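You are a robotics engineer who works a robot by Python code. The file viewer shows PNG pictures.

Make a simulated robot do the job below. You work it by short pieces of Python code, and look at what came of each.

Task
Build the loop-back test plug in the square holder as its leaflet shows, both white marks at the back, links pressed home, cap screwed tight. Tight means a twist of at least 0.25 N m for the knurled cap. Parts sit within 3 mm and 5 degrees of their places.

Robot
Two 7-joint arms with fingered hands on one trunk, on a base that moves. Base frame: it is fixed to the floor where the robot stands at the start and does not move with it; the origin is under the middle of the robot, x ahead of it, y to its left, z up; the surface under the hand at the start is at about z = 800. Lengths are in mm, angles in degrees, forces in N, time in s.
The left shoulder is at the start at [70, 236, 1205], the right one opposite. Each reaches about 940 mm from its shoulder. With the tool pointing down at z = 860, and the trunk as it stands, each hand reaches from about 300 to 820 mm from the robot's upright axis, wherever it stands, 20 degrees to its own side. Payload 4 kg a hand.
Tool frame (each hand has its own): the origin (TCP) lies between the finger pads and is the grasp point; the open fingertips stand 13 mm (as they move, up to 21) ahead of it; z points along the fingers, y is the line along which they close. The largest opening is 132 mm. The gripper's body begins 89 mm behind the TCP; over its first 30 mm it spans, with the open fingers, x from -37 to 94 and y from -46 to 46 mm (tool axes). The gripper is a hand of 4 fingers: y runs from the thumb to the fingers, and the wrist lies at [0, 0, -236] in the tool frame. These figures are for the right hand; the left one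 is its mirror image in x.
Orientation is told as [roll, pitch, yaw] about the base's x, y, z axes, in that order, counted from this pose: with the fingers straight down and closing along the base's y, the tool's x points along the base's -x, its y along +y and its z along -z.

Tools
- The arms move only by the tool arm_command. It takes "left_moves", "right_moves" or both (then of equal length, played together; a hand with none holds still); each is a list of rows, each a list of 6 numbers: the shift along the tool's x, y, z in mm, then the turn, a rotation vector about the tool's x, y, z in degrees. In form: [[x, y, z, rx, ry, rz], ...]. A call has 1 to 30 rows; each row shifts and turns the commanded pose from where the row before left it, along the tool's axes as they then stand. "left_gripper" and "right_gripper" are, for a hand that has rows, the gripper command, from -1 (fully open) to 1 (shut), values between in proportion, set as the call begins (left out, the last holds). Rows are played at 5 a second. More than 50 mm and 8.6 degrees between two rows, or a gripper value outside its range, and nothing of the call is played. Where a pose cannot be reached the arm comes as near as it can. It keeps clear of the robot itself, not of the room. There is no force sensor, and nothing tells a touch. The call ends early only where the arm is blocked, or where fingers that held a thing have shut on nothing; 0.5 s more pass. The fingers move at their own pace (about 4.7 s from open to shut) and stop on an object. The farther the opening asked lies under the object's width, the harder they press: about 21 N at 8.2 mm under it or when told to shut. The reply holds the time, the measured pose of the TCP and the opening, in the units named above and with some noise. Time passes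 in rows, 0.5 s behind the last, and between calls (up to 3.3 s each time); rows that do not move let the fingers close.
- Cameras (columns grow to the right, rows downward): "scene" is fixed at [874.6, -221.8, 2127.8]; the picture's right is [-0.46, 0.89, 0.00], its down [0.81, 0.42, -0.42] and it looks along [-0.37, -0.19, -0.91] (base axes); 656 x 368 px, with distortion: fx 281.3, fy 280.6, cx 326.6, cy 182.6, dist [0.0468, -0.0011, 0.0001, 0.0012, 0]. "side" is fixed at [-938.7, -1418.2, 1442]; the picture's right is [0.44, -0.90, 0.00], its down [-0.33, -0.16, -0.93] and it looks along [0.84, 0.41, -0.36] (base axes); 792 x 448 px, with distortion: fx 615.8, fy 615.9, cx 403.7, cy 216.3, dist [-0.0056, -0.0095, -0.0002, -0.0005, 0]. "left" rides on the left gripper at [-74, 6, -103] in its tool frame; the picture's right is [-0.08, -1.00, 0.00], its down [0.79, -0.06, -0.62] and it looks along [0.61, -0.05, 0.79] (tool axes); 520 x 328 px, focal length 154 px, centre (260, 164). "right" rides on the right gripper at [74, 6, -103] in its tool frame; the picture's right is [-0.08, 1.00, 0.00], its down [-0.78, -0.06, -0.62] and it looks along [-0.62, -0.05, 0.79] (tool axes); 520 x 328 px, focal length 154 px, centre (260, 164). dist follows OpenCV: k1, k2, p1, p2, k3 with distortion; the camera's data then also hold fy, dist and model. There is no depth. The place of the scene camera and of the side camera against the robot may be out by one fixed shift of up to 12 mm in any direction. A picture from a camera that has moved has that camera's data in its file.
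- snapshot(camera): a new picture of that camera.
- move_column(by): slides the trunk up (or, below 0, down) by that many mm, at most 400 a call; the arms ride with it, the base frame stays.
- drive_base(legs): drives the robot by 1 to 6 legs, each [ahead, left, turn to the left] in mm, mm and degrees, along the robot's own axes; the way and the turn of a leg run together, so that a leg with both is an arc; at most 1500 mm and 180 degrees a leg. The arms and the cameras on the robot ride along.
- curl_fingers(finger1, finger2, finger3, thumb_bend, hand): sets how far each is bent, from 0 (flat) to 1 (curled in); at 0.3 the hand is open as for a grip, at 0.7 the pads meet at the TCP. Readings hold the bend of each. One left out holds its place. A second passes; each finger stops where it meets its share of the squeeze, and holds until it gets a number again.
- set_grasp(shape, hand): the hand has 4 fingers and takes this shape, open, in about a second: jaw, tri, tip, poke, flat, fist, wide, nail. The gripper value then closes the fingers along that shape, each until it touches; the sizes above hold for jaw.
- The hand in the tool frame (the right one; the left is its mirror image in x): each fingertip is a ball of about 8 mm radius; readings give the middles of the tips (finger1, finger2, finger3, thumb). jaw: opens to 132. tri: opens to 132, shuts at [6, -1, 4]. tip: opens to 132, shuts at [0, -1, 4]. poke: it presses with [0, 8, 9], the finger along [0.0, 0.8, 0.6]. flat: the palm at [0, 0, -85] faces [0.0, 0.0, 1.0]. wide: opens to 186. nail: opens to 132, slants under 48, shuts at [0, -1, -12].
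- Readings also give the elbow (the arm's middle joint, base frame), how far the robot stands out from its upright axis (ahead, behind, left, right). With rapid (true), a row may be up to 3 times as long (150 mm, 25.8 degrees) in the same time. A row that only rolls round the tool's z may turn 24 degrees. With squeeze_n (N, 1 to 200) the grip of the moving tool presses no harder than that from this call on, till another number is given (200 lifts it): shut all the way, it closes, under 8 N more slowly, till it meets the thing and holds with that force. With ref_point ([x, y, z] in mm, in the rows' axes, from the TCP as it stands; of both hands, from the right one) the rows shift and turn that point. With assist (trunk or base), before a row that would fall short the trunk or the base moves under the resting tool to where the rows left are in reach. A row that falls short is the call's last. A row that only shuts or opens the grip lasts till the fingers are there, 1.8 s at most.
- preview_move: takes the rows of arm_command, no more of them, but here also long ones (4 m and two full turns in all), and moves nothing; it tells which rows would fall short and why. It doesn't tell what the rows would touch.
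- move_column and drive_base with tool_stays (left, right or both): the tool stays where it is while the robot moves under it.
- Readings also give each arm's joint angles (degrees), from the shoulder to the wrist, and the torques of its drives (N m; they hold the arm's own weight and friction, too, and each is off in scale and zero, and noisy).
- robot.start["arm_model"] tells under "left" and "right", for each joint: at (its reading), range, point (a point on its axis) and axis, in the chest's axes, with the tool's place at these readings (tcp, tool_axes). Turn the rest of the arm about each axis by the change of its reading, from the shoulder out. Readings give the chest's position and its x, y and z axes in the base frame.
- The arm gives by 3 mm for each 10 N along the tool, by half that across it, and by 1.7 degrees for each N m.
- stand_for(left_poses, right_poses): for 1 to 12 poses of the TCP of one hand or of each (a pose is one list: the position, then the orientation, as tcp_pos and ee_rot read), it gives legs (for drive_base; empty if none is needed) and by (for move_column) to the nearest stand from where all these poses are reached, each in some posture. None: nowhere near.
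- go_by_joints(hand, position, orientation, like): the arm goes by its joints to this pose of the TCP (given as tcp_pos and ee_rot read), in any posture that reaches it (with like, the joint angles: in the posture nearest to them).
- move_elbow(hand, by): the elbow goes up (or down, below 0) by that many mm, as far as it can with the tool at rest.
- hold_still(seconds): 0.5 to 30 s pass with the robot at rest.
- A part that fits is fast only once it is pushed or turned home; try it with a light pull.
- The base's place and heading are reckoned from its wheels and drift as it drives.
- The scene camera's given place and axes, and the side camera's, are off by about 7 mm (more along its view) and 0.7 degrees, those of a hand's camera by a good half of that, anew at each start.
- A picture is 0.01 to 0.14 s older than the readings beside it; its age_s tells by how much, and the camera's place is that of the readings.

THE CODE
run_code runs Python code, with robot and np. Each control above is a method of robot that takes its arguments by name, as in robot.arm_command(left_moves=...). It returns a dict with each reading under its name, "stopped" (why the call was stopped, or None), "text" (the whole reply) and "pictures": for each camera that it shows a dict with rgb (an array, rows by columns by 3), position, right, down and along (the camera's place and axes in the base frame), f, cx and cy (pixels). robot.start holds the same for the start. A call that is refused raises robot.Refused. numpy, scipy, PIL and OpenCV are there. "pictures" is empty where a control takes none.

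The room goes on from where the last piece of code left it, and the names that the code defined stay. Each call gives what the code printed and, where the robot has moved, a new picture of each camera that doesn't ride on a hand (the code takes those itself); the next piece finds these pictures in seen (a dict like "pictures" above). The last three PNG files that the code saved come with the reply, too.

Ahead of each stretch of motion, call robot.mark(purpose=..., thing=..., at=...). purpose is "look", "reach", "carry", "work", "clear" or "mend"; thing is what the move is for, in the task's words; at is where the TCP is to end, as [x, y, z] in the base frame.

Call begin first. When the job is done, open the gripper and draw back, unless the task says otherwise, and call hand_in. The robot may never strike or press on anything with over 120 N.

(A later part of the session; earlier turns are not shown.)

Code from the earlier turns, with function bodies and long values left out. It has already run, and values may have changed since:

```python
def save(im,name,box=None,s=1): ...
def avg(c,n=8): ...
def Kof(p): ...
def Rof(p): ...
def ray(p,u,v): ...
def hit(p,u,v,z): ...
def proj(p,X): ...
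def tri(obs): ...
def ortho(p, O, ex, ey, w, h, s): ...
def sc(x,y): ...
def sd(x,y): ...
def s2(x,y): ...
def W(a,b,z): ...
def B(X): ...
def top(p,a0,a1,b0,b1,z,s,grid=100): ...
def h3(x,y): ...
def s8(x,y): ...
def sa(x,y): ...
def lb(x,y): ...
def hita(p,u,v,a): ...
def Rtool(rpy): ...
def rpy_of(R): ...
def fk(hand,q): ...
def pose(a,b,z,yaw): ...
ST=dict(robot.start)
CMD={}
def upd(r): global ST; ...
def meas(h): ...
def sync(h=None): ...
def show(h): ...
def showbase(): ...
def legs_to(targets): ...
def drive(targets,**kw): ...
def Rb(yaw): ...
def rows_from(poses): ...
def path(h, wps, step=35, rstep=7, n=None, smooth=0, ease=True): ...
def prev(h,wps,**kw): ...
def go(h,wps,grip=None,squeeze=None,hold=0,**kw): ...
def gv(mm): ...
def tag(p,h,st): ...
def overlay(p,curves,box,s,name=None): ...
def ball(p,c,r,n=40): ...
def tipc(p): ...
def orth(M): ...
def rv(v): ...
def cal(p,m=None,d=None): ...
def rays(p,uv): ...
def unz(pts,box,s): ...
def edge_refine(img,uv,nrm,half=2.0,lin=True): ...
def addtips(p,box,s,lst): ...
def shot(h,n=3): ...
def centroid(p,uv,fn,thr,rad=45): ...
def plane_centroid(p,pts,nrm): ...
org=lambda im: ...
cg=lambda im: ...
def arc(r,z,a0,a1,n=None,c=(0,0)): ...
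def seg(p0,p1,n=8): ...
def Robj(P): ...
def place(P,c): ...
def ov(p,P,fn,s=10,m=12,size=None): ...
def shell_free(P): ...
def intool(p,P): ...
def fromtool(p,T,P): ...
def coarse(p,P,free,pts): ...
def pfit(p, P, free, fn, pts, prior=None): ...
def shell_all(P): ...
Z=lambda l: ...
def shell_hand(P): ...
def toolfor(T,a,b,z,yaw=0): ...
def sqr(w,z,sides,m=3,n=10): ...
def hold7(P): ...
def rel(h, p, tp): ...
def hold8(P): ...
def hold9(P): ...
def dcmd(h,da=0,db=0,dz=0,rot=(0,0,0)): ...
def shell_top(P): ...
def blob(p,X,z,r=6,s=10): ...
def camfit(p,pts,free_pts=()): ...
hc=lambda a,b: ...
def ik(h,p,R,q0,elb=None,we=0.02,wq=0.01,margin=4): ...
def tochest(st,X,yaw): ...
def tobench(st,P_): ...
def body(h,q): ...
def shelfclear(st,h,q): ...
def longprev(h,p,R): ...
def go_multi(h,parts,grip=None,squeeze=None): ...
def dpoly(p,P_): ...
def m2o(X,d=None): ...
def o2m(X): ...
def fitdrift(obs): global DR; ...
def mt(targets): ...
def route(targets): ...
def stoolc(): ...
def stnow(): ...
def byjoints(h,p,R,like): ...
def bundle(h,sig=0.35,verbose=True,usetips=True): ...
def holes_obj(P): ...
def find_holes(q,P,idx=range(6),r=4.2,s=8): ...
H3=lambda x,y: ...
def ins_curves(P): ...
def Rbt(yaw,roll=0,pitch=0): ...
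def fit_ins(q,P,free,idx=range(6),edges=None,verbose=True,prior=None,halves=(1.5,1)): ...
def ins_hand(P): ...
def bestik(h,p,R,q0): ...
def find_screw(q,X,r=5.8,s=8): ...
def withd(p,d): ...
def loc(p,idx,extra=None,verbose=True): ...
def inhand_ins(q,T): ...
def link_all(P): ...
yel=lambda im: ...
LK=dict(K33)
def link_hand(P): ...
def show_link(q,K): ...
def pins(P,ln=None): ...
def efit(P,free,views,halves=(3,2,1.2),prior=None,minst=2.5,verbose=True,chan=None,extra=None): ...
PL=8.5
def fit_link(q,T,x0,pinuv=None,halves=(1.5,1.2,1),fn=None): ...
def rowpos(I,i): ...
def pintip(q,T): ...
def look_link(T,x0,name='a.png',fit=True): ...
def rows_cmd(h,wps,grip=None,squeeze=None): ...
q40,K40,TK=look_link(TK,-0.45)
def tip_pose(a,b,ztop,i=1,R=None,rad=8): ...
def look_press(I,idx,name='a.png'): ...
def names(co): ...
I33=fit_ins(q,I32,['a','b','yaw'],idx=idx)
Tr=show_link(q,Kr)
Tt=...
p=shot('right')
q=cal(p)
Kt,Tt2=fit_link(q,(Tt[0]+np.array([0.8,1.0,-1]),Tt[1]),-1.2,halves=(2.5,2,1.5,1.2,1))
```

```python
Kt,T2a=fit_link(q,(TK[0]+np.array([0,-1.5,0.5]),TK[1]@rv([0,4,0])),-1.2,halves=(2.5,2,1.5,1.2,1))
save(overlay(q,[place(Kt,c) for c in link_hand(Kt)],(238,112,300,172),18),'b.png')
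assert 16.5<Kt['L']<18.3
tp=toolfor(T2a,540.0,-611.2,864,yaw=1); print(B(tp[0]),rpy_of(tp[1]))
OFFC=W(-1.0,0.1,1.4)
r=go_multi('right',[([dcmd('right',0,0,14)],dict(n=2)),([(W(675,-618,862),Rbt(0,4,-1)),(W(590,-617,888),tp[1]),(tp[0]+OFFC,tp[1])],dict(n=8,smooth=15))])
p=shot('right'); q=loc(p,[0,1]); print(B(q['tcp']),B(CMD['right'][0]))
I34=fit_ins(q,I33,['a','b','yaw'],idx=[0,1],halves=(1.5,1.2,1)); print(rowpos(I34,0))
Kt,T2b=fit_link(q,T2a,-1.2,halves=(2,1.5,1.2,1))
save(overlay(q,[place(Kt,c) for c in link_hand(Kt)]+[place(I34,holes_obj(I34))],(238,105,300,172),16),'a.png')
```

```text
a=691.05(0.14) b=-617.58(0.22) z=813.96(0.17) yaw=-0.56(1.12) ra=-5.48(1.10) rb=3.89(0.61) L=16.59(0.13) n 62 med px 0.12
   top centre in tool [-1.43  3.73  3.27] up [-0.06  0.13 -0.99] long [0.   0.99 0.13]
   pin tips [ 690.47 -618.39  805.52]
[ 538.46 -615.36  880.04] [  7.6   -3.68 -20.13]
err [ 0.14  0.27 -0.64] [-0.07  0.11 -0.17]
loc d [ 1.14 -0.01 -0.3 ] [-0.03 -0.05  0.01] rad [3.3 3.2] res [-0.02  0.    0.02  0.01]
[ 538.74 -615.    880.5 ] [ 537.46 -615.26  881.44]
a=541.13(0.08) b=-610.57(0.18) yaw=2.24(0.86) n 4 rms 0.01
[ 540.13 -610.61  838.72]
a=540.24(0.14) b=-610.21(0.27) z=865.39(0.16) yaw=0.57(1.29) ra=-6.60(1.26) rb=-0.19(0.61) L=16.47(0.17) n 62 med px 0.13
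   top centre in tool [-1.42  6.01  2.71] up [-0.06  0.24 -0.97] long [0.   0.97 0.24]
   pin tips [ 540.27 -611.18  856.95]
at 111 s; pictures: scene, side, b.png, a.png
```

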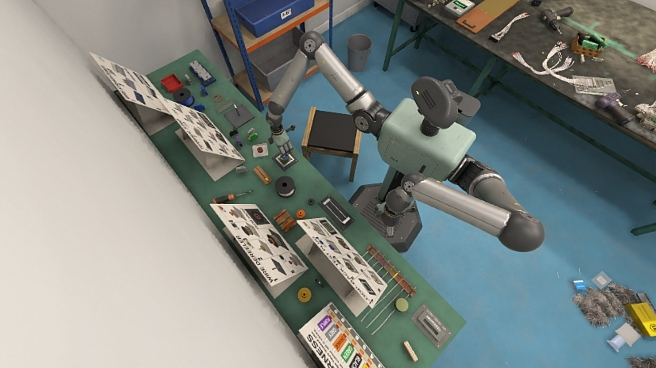

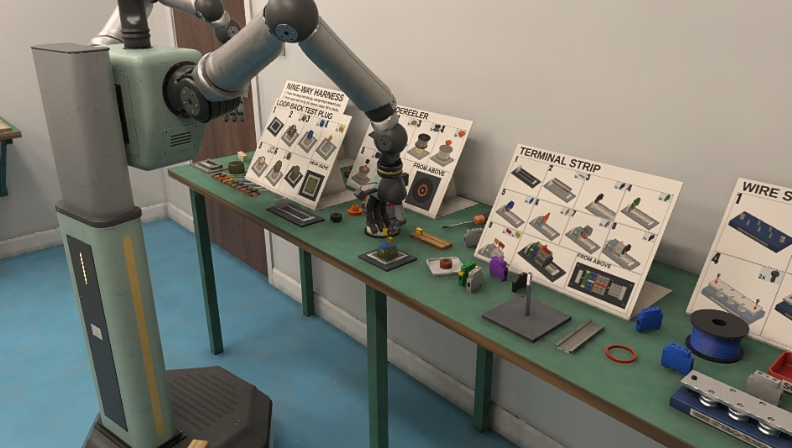

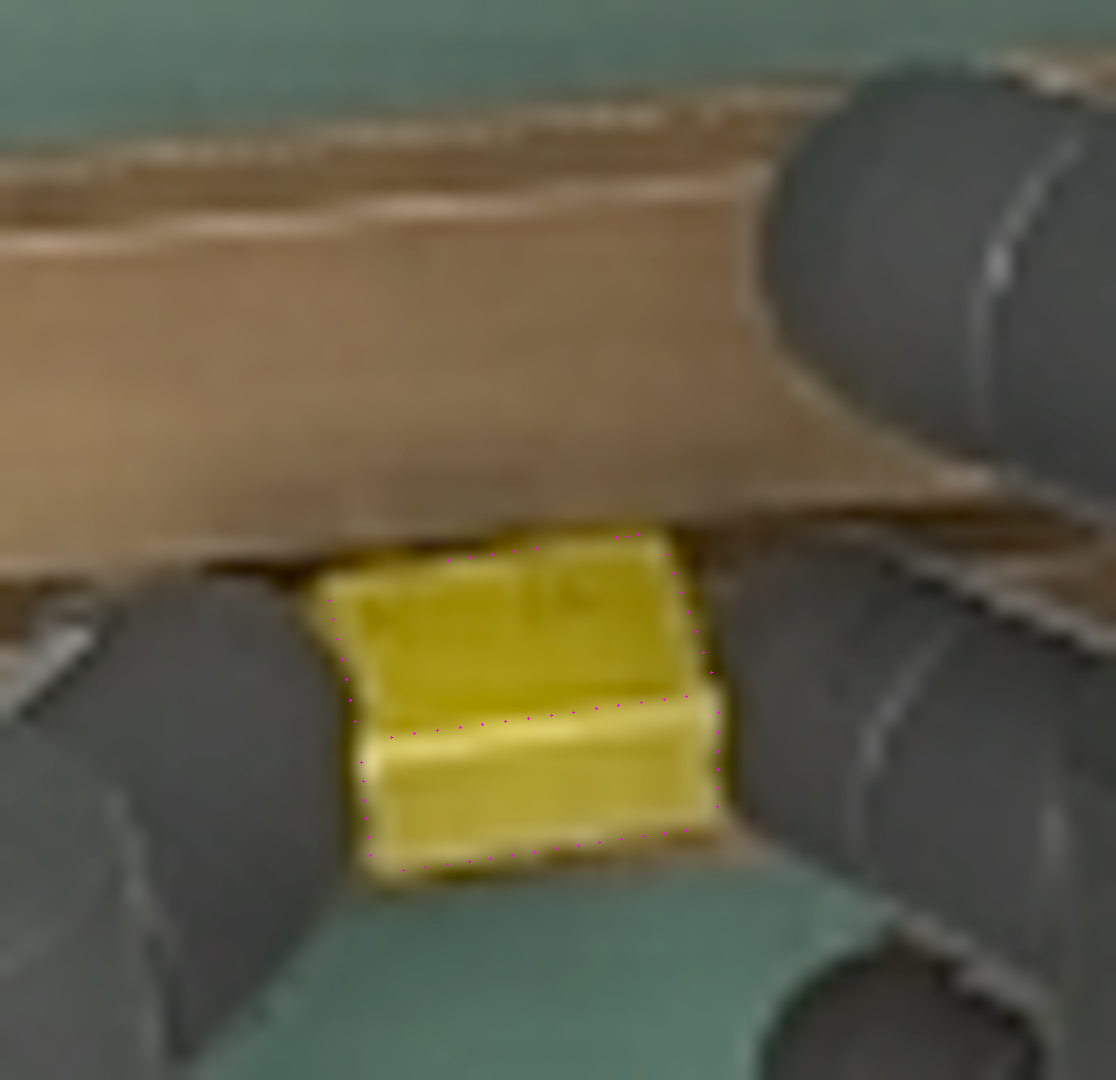

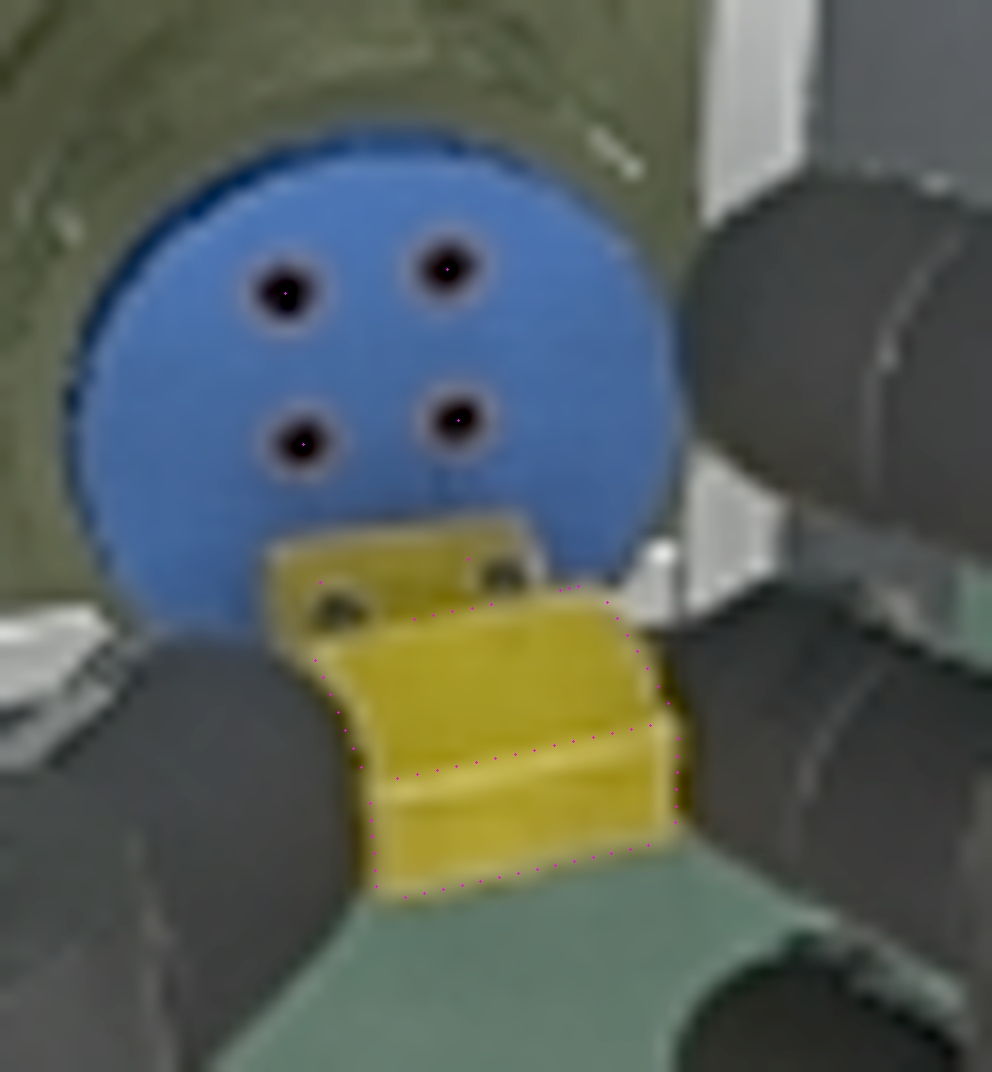

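```python
print(ST['right_bend'],ST['right_fingertips'])
I34=fit_ins(q,I34,['a','b','yaw'],idx=[0,1,2,3]); rp=rowpos(I34,0); print(rp)
Kt,T2b=fit_link(q,T2b,-1.2,pinuv=[268.97,258.66],halves=(1.2,1))
tp=toolfor(T2b,rp[0]+0.5,rp[1],849.0,yaw=I34['yaw']-0.5); print(B(tp[0]),rpy_of(tp[1]))
c=rel('right',q,tp)
robot.mark(purpose='carry',thing='second yellow link',at=(c[0]+W(0,0,-8)).tolist())
r=go('right',[c],n=3)
p=shot('right'); q=loc(p,[0,1]); print(B(q['tcp']),B(CMD['right'][0]),ST['right_joint torques'],ST['right_fingertips'])
Kt,T2c=fit_link(q,T2b,-1.2,halves=(1.5,1.2,1))
save(overlay(q,[place(Kt,c) for c in link_hand(Kt)]+[place(I34,holes_obj(I34)),place(Kt,np.array([[0,5,-7.5],[0,-5,-7.5]]))],(238,105,300,172),16),'a.png')
overlay(avg('side',3),[],(360,215,415,268),18,'b.png')
```

```text
[0.62, 0.62, 0.62, 0.68] [[22.1, 20.3, 4.9], [-0.1, 20.4, 7.5], [-23.5, 21.4, 5.6], [0.1, -11.2, 2.3]]
a=541.15(0.06) b=-610.64(0.07) yaw=1.92(0.42) n 8 rms 0.21
[ 540.15 -610.68  838.72]
a=540.23(0.14) b=-610.07(0.07) z=865.37(0.16) yaw=1.10(0.72) ra=-5.82(0.34) rb=-0.11(0.60) L=16.40(0.13) n 64 med px 0.13
   top centre in tool [-1.42  5.97  2.7 ] up [-0.06  0.23 -0.97] long [0.01 0.97 0.23]
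   pin tips [ 540.24 -610.93  856.92]
[ 539.23 -617.12  863.55] [ 13.3   -3.68 -20.32]
err [-0.1  -1.05 -1.09] [0.08 0.02 0.09]
loc d [ 1.13  0.93 -0.43] [ 0.01 -0.06 -0.05] rad [3.4 3.3] res [-0.02  0.01  0.04 -0.01]
[ 538.98 -617.5   862.97] [ 537.94 -617.38  864.49] [4.06, 23.77, 4.16, -1.3, 0.62, 0.29, 0.01] [[22.1, 20.3, 4.9], [-0.1, 20.4, 7.5], [-23.5, 21.4, 5.6], [0.1, -11.2, 2.3]]
a=540.29(0.14) b=-610.27(0.26) z=848.47(0.17) yaw=4.05(1.25) ra=3.18(1.21) rb=0.53(0.61) L=16.24(0.15) n 55 med px 0.12
   top centre in tool [-1.44  6.    2.7 ] up [-0.07  0.18 -0.98] long [0.05 0.98 0.18]
   pin tips [ 540.21 -609.8   839.99]
at 112 s; pictures: scene, side, a.png, b.png
```

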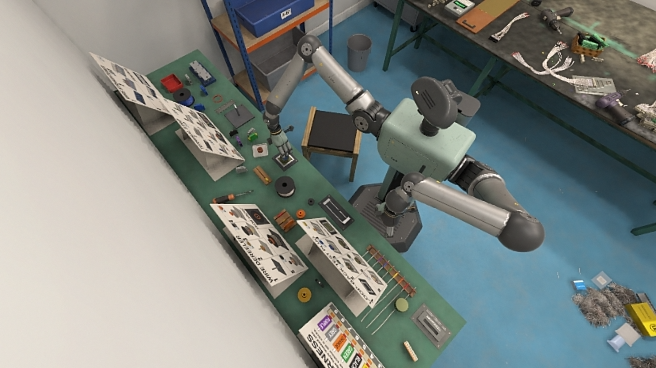

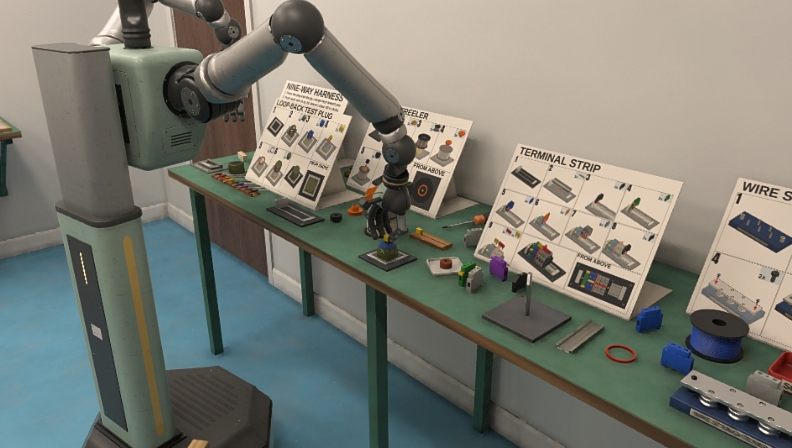

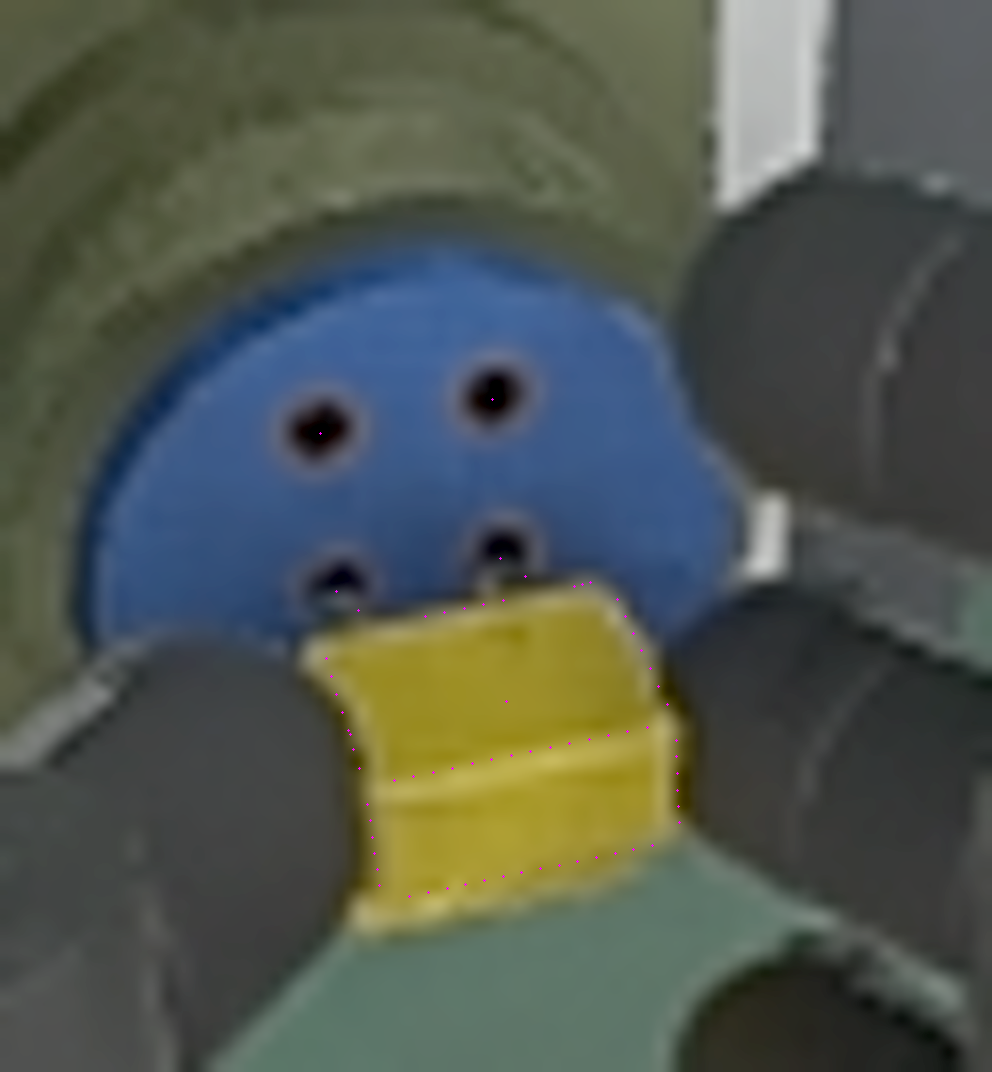

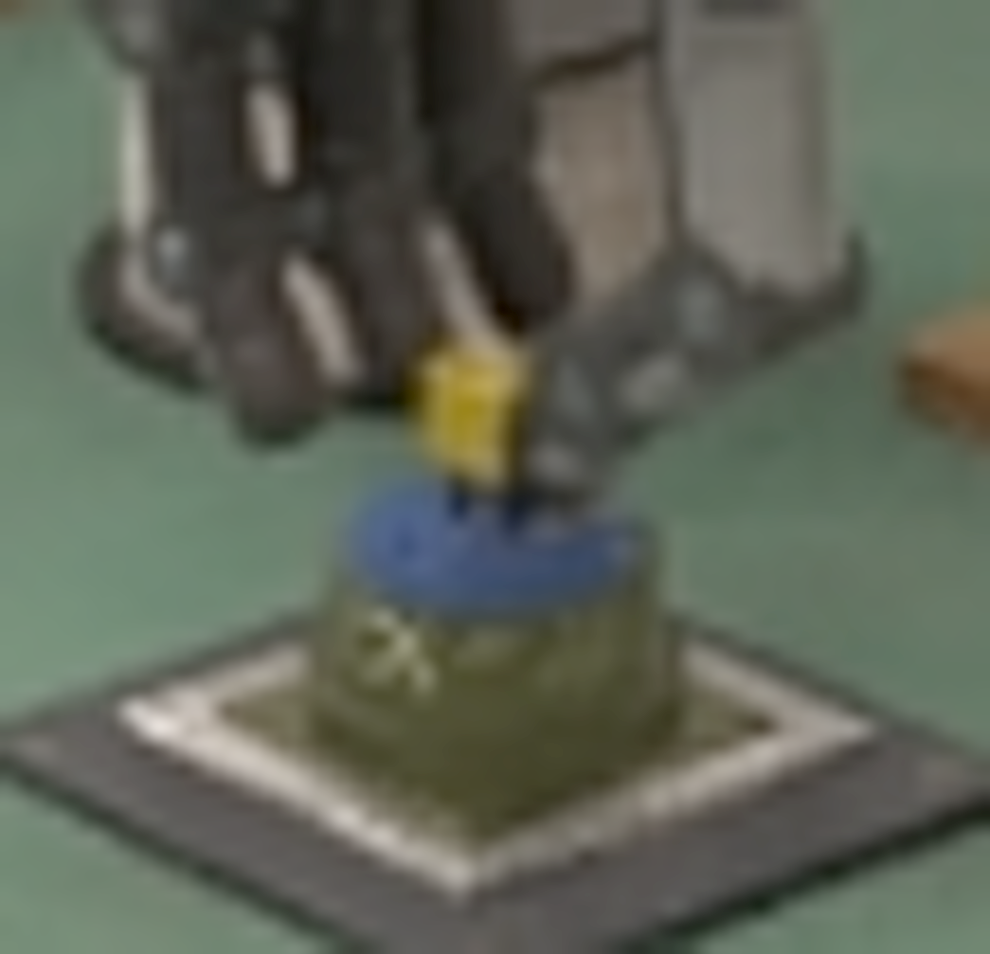

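```python
I35=fit_ins(q,I34,['a','b'],idx=[0,1]); rp=rowpos(I35,0); pt=pintip(q,T2b); print(rp,pt)
d=B(W(*pt)-q['position']); print('ray',d/abs(d[2]))
def pin_to(q,T,a,b,zb,n=1):
    pt=pintip(q,T); return go('right',[dcmd('right',a-pt[0],b-pt[1],zb-PL-pt[2])],n=n)
def look2(T,I,idx,row,box=(238,105,300,172)):
    p=shot('right'); q=loc(p,[0,1],verbose=False); print('tcp',B(q['tcp']),'cmd',B(CMD['right'][0]),'tau',ST['right_joint torques'],ST['right_fingertips'][1],ST['right_fingertips'][3])
    if len(idx): I=fit_ins(q,I,['a','b'],idx=idx)
    pt=pintip(q,T); print('pin-hole',pt[:2]-rowpos(I,row)[:2],'bottom z',pt[2]+PL)
    K=fromtool(q,T,LK)
    save(overlay(q,[place(K,c) for c in link_hand(K)]+[place(I,holes_obj(I))],box,16),'a.png')
    return q,I
r=pin_to(q,T2b,rp[0]+0.7,rp[1],845.8,n=2)
q,I35=look2(T2b,I35,[0,1],0)
```

```text
a=541.02(0.07) b=-610.63(0.07) n 4 rms 0.30
[ 540.02 -610.66  838.72] [ 540.39 -610.95  839.94]
ray [ 0.68  0.24 -1.  ]
err [ 0.51 -0.97 -0.25] [0.08 0.02 0.09]
tcp [ 539.34 -617.    860.63] cmd [ 538.27 -617.09  861.85] tau [3.48, 23.19, 3.91, -1.4, 0.58, 0.15, 0.05] [-0.1, 20.4, 7.5] [0.1, -11.2, 2.3]
a=541.02(0.07) b=-610.67(0.06) n 4 rms 0.16
pin-hole [0.75 0.23] bottom z 846.1034054494971
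at 113 s; pictures: scene, side, a.png
```

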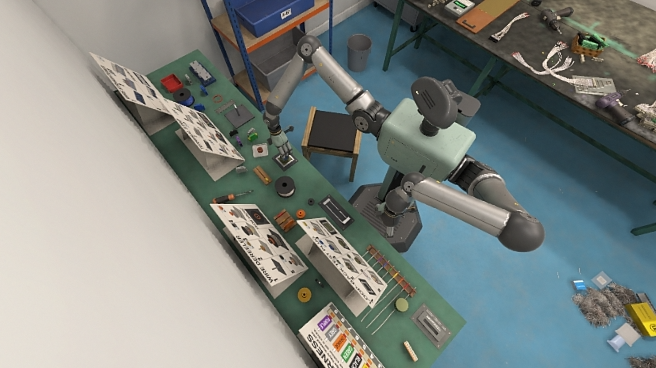

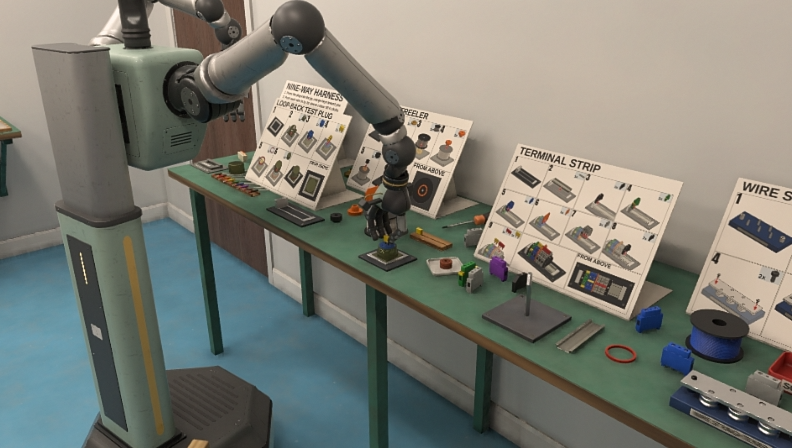

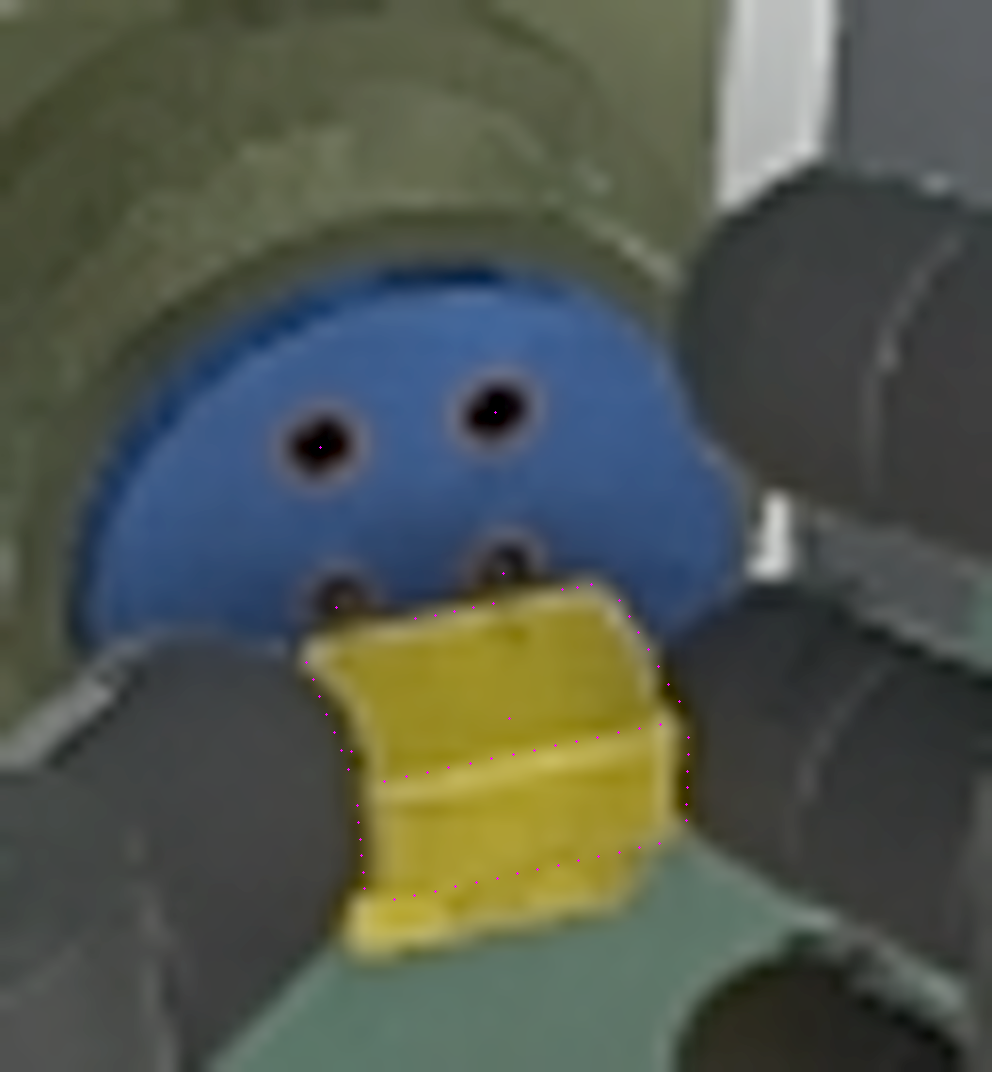

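```python
r=rows_cmd('right',[dcmd('right',0.4,0,-1.2),dcmd('right',0.4,0,-3.0)])
q,I35=look2(T2b,I35,[0,1],0)
```

```text
err [-1.07 -0.68  0.75] [-0.02  0.05  0.08]
tcp [ 539.57 -616.9   858.04] cmd [ 538.67 -617.09  858.85] tau [3.65, 23.05, 4.06, -1.66, 0.57, 0.16, 0.07] [-0.1, 20.4, 7.5] [0.1, -11.2, 2.3]
a=541.11(0.07) b=-610.55(0.06) n 4 rms 0.25
pin-hole [0.9  0.15] bottom z 843.493373710712
at 113 s; pictures: scene, side, a.png
```

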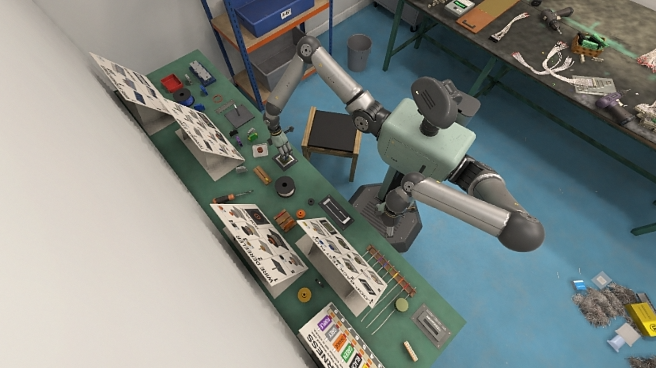

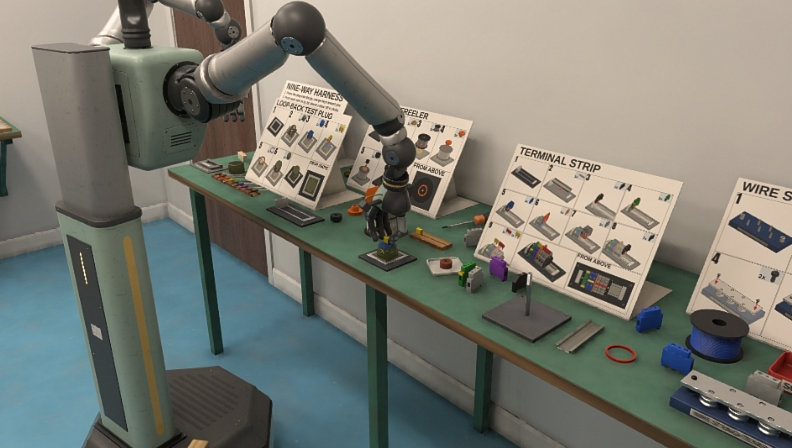

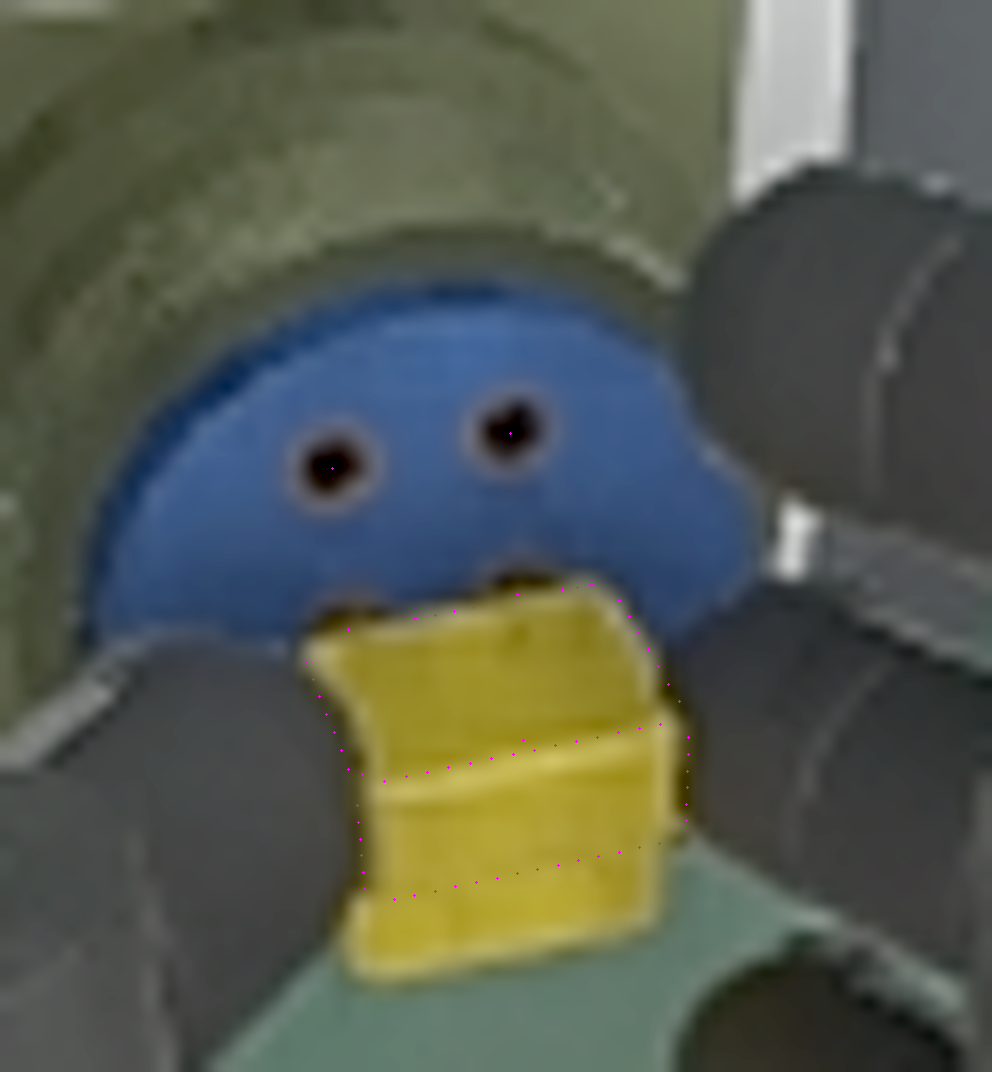

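```python
r=rows_cmd('right',[dcmd('right',0,0,-2.6)])
q,I35=look2(T2b,I35,[0,1],0)
overlay(avg('side',3),[],(360,215,415,268),18,'b.png')
```

```text
err [-0.03 -0.06  0.05] [-0.09 -0.13 -0.22]
tcp [ 539.17 -616.61  855.23] cmd [ 538.67 -617.09  856.25] tau [3.15, 22.19, 3.83, -1.67, 0.64, 0.17, 0.02] [-0.1, 20.4, 7.5] [0.1, -11.2, 2.3]
a=541.19(0.07) b=-610.49(0.06) n 4 rms 0.19
pin-hole [0.44 0.37] bottom z 840.6867622433609
at 114 s; pictures: scene, side, a.png, b.png
```

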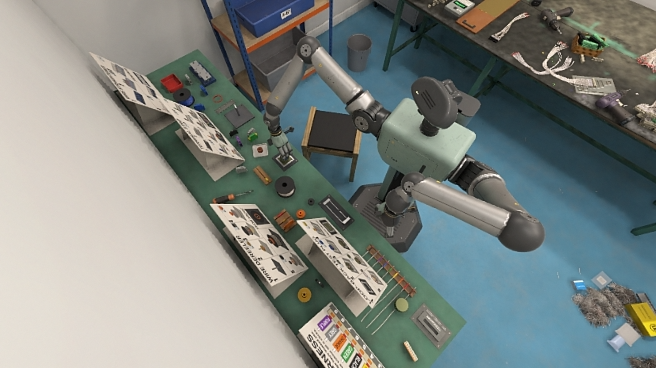

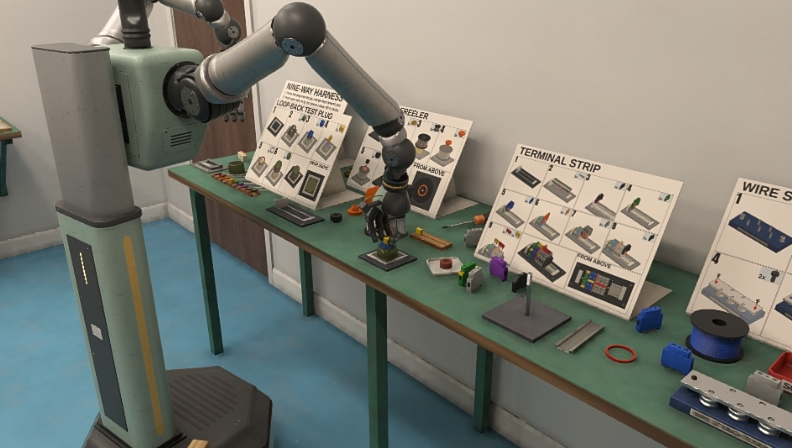

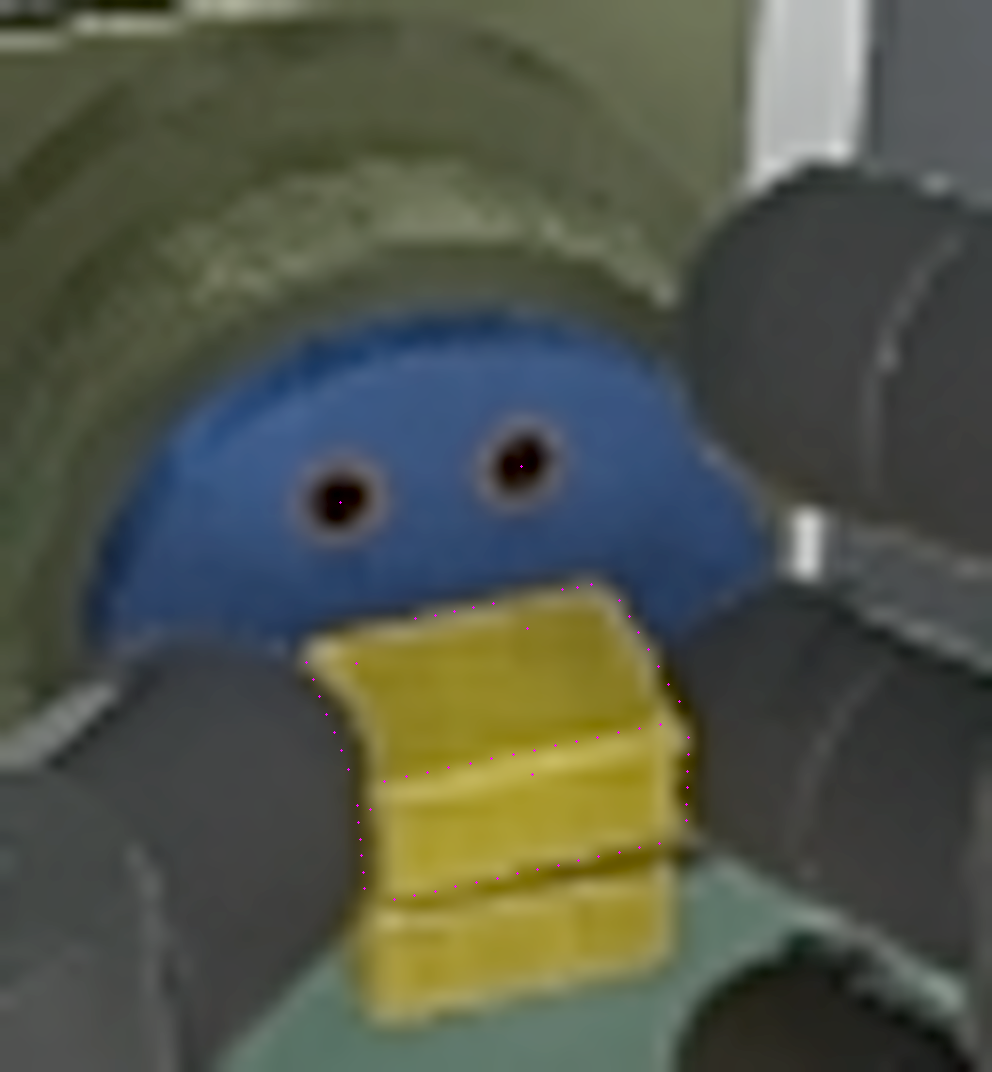

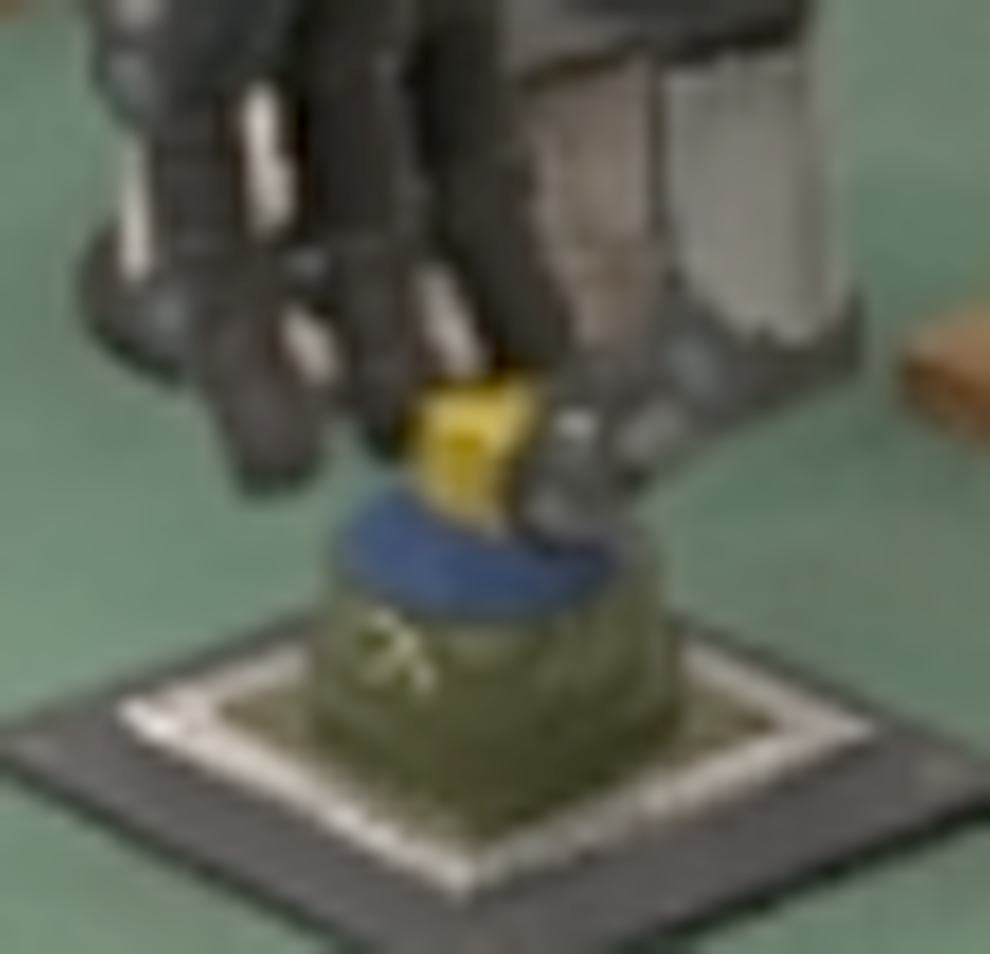

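```python
tD=CMD['right']; tH=(W(539.8,-632.5,873),Rbt(2,0))
robot.mark(purpose='work',thing='second yellow link (press home)',at=W(539.6,-633,866).tolist())
r=go_multi('right',[([dcmd('right',0,0.3,0.4)],dict(n=3)),([(W(539.3,-613.5,868),Rbt(1.5,7,-2))],dict(n=2)),([tH],dict(n=2))],grip=gv(28))
q=look_press(I35,[0,1])
save(overlay(q,[place(I35,holes_obj(I35))],q['box'],16),'a.png'); q_h2=q
overlay(avg('side',3),[],(360,215,415,268),18,'b.png')
```

```text
err [0.75 0.33 0.5 ] [ 0.06 -0.13  0.1 ]
tcp(vision) [ 540.77 -631.84  872.3 ] cmd [ 539.8 -632.5  873. ] tau [4.69, 21.32, 4.05, -1.44, -0.06, 0.1, 0.08] tips [[23.1, 20.7, 5.4], [0.6, 22.0, 5.1], [-23.0, 22.2, 5.0], [-0.6, -23.9, 3.2]]
  tip2 [ 539.39 -609.87  867.25]
at 116 s; pictures: scene, side, a.png, b.png
```

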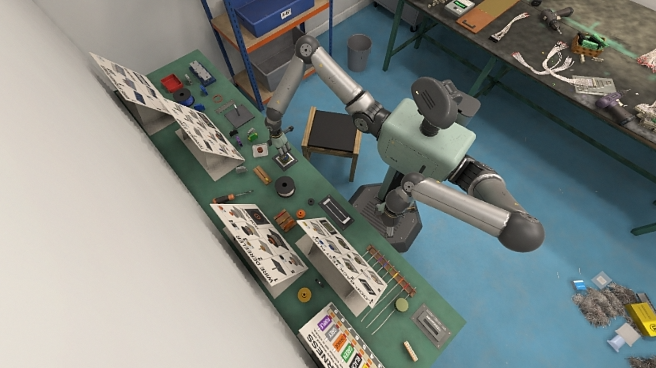

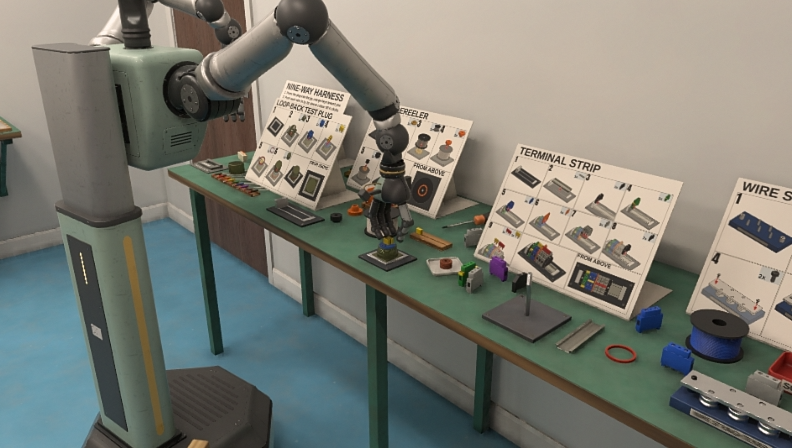

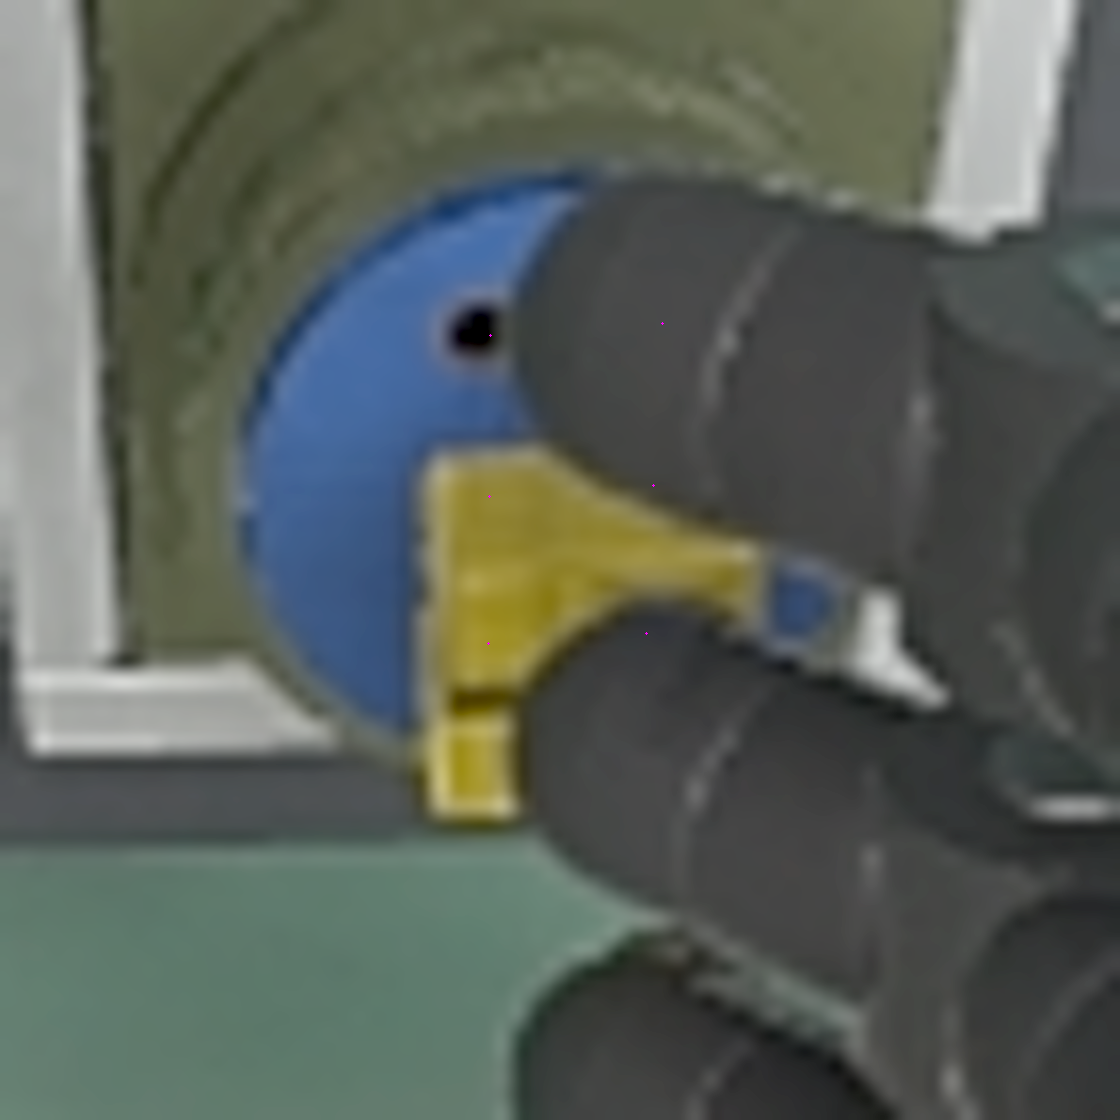

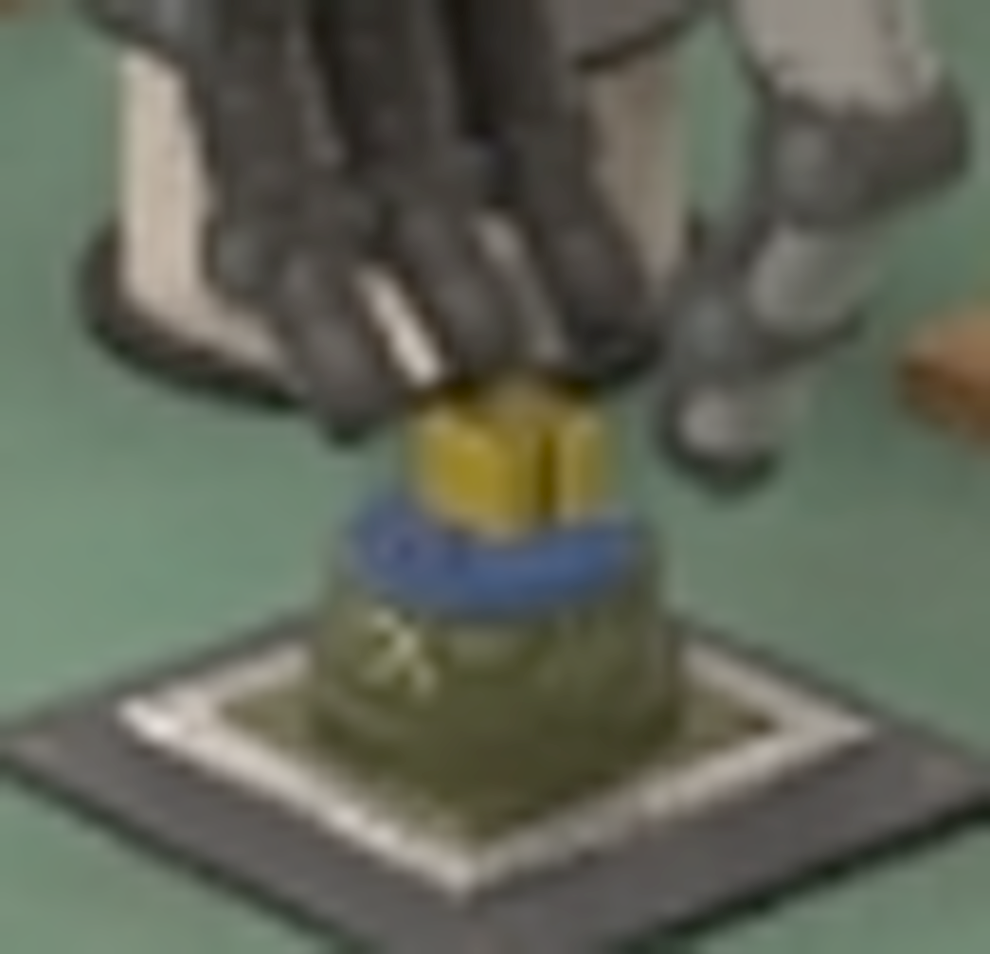

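```python
Rz=Rbt(2,0)
r=go_multi('right',[([(W(539.8,-633.3,866),Rz)],dict(n=2)),([(W(539.0,-634.5,855.5),Rz)],dict(n=3))])
q=look_press(I35,[0,1])
save(overlay(q,[place(I35,holes_obj(I35))],q['box'],16),'b.png')
robot.mark(purpose='work',thing='second yellow link (light pull)',at=W(540,-613,856).tolist())
r=go_multi('right',[([(W(539.6,-632,872),Rz)],dict(n=2)),([(W(539.4,-613,871),Rbt(1.5,0.5))],dict(n=2))])
q=look_press(I35,[0,1])
I36=fit_ins(q,I35,['a','b','yaw'],idx=[0,1],halves=(1.5,1.2,1)); rp=rowpos(I36,0); print(rp)
Km=efit(dict(LK,a=rp[0],b=rp[1],z=840,yaw=1,ra=0,rb=0),['b','z','yaw','ra','L'],[(q,link_all)],halves=(1.5,1))
save(overlay(q,[place(I36,holes_obj(I36))]+[place(Km,c) for c in link_all(Km)],q['box'],16),'a.png')
```

```text
err [0.9  3.47 9.6 ] [ 0.82 -0.7   0.2 ]
tcp(vision) [ 540.73 -630.92  864.87] cmd [ 539.  -634.5  855.5] tau [0.32, 13.05, -1.54, -1.59, -0.68, -1.28, 0.02] tips [[23.1, 20.7, 5.4], [0.0, 20.0, 2.9], [-23.0, 22.2, 5.0], [-0.6, -23.9, 3.2]]
  tip2 [ 539.97 -610.89  862.3 ]
err [-1.23 -0.7  -0.6 ] [-0.16  0.16  0.2 ]
tcp(vision) [ 539.33 -613.79  869.93] cmd [ 539.4 -613.   871. ] tau [5.12, 22.17, 3.9, -1.06, -0.05, -0.01, 0.1] tips [[23.1, 20.7, 5.4], [-0.2, 22.1, 6.3], [-23.0, 22.2, 5.0], [-0.6, -23.9, 3.2]]
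  tip2 [ 538.88 -591.67  863.71]
a=540.90(0.07) b=-610.51(0.18) yaw=2.22(0.81) n 4 rms 0.38
[ 539.9  -610.55  838.72]
b=-610.21(0.24) z=839.29(0.09) yaw=3.77(1.04) ra=1.39(1.23) L=17.83(0.13) n 62 med px 0.11
at 119 s; pictures: scene, side, b.png, a.png
```

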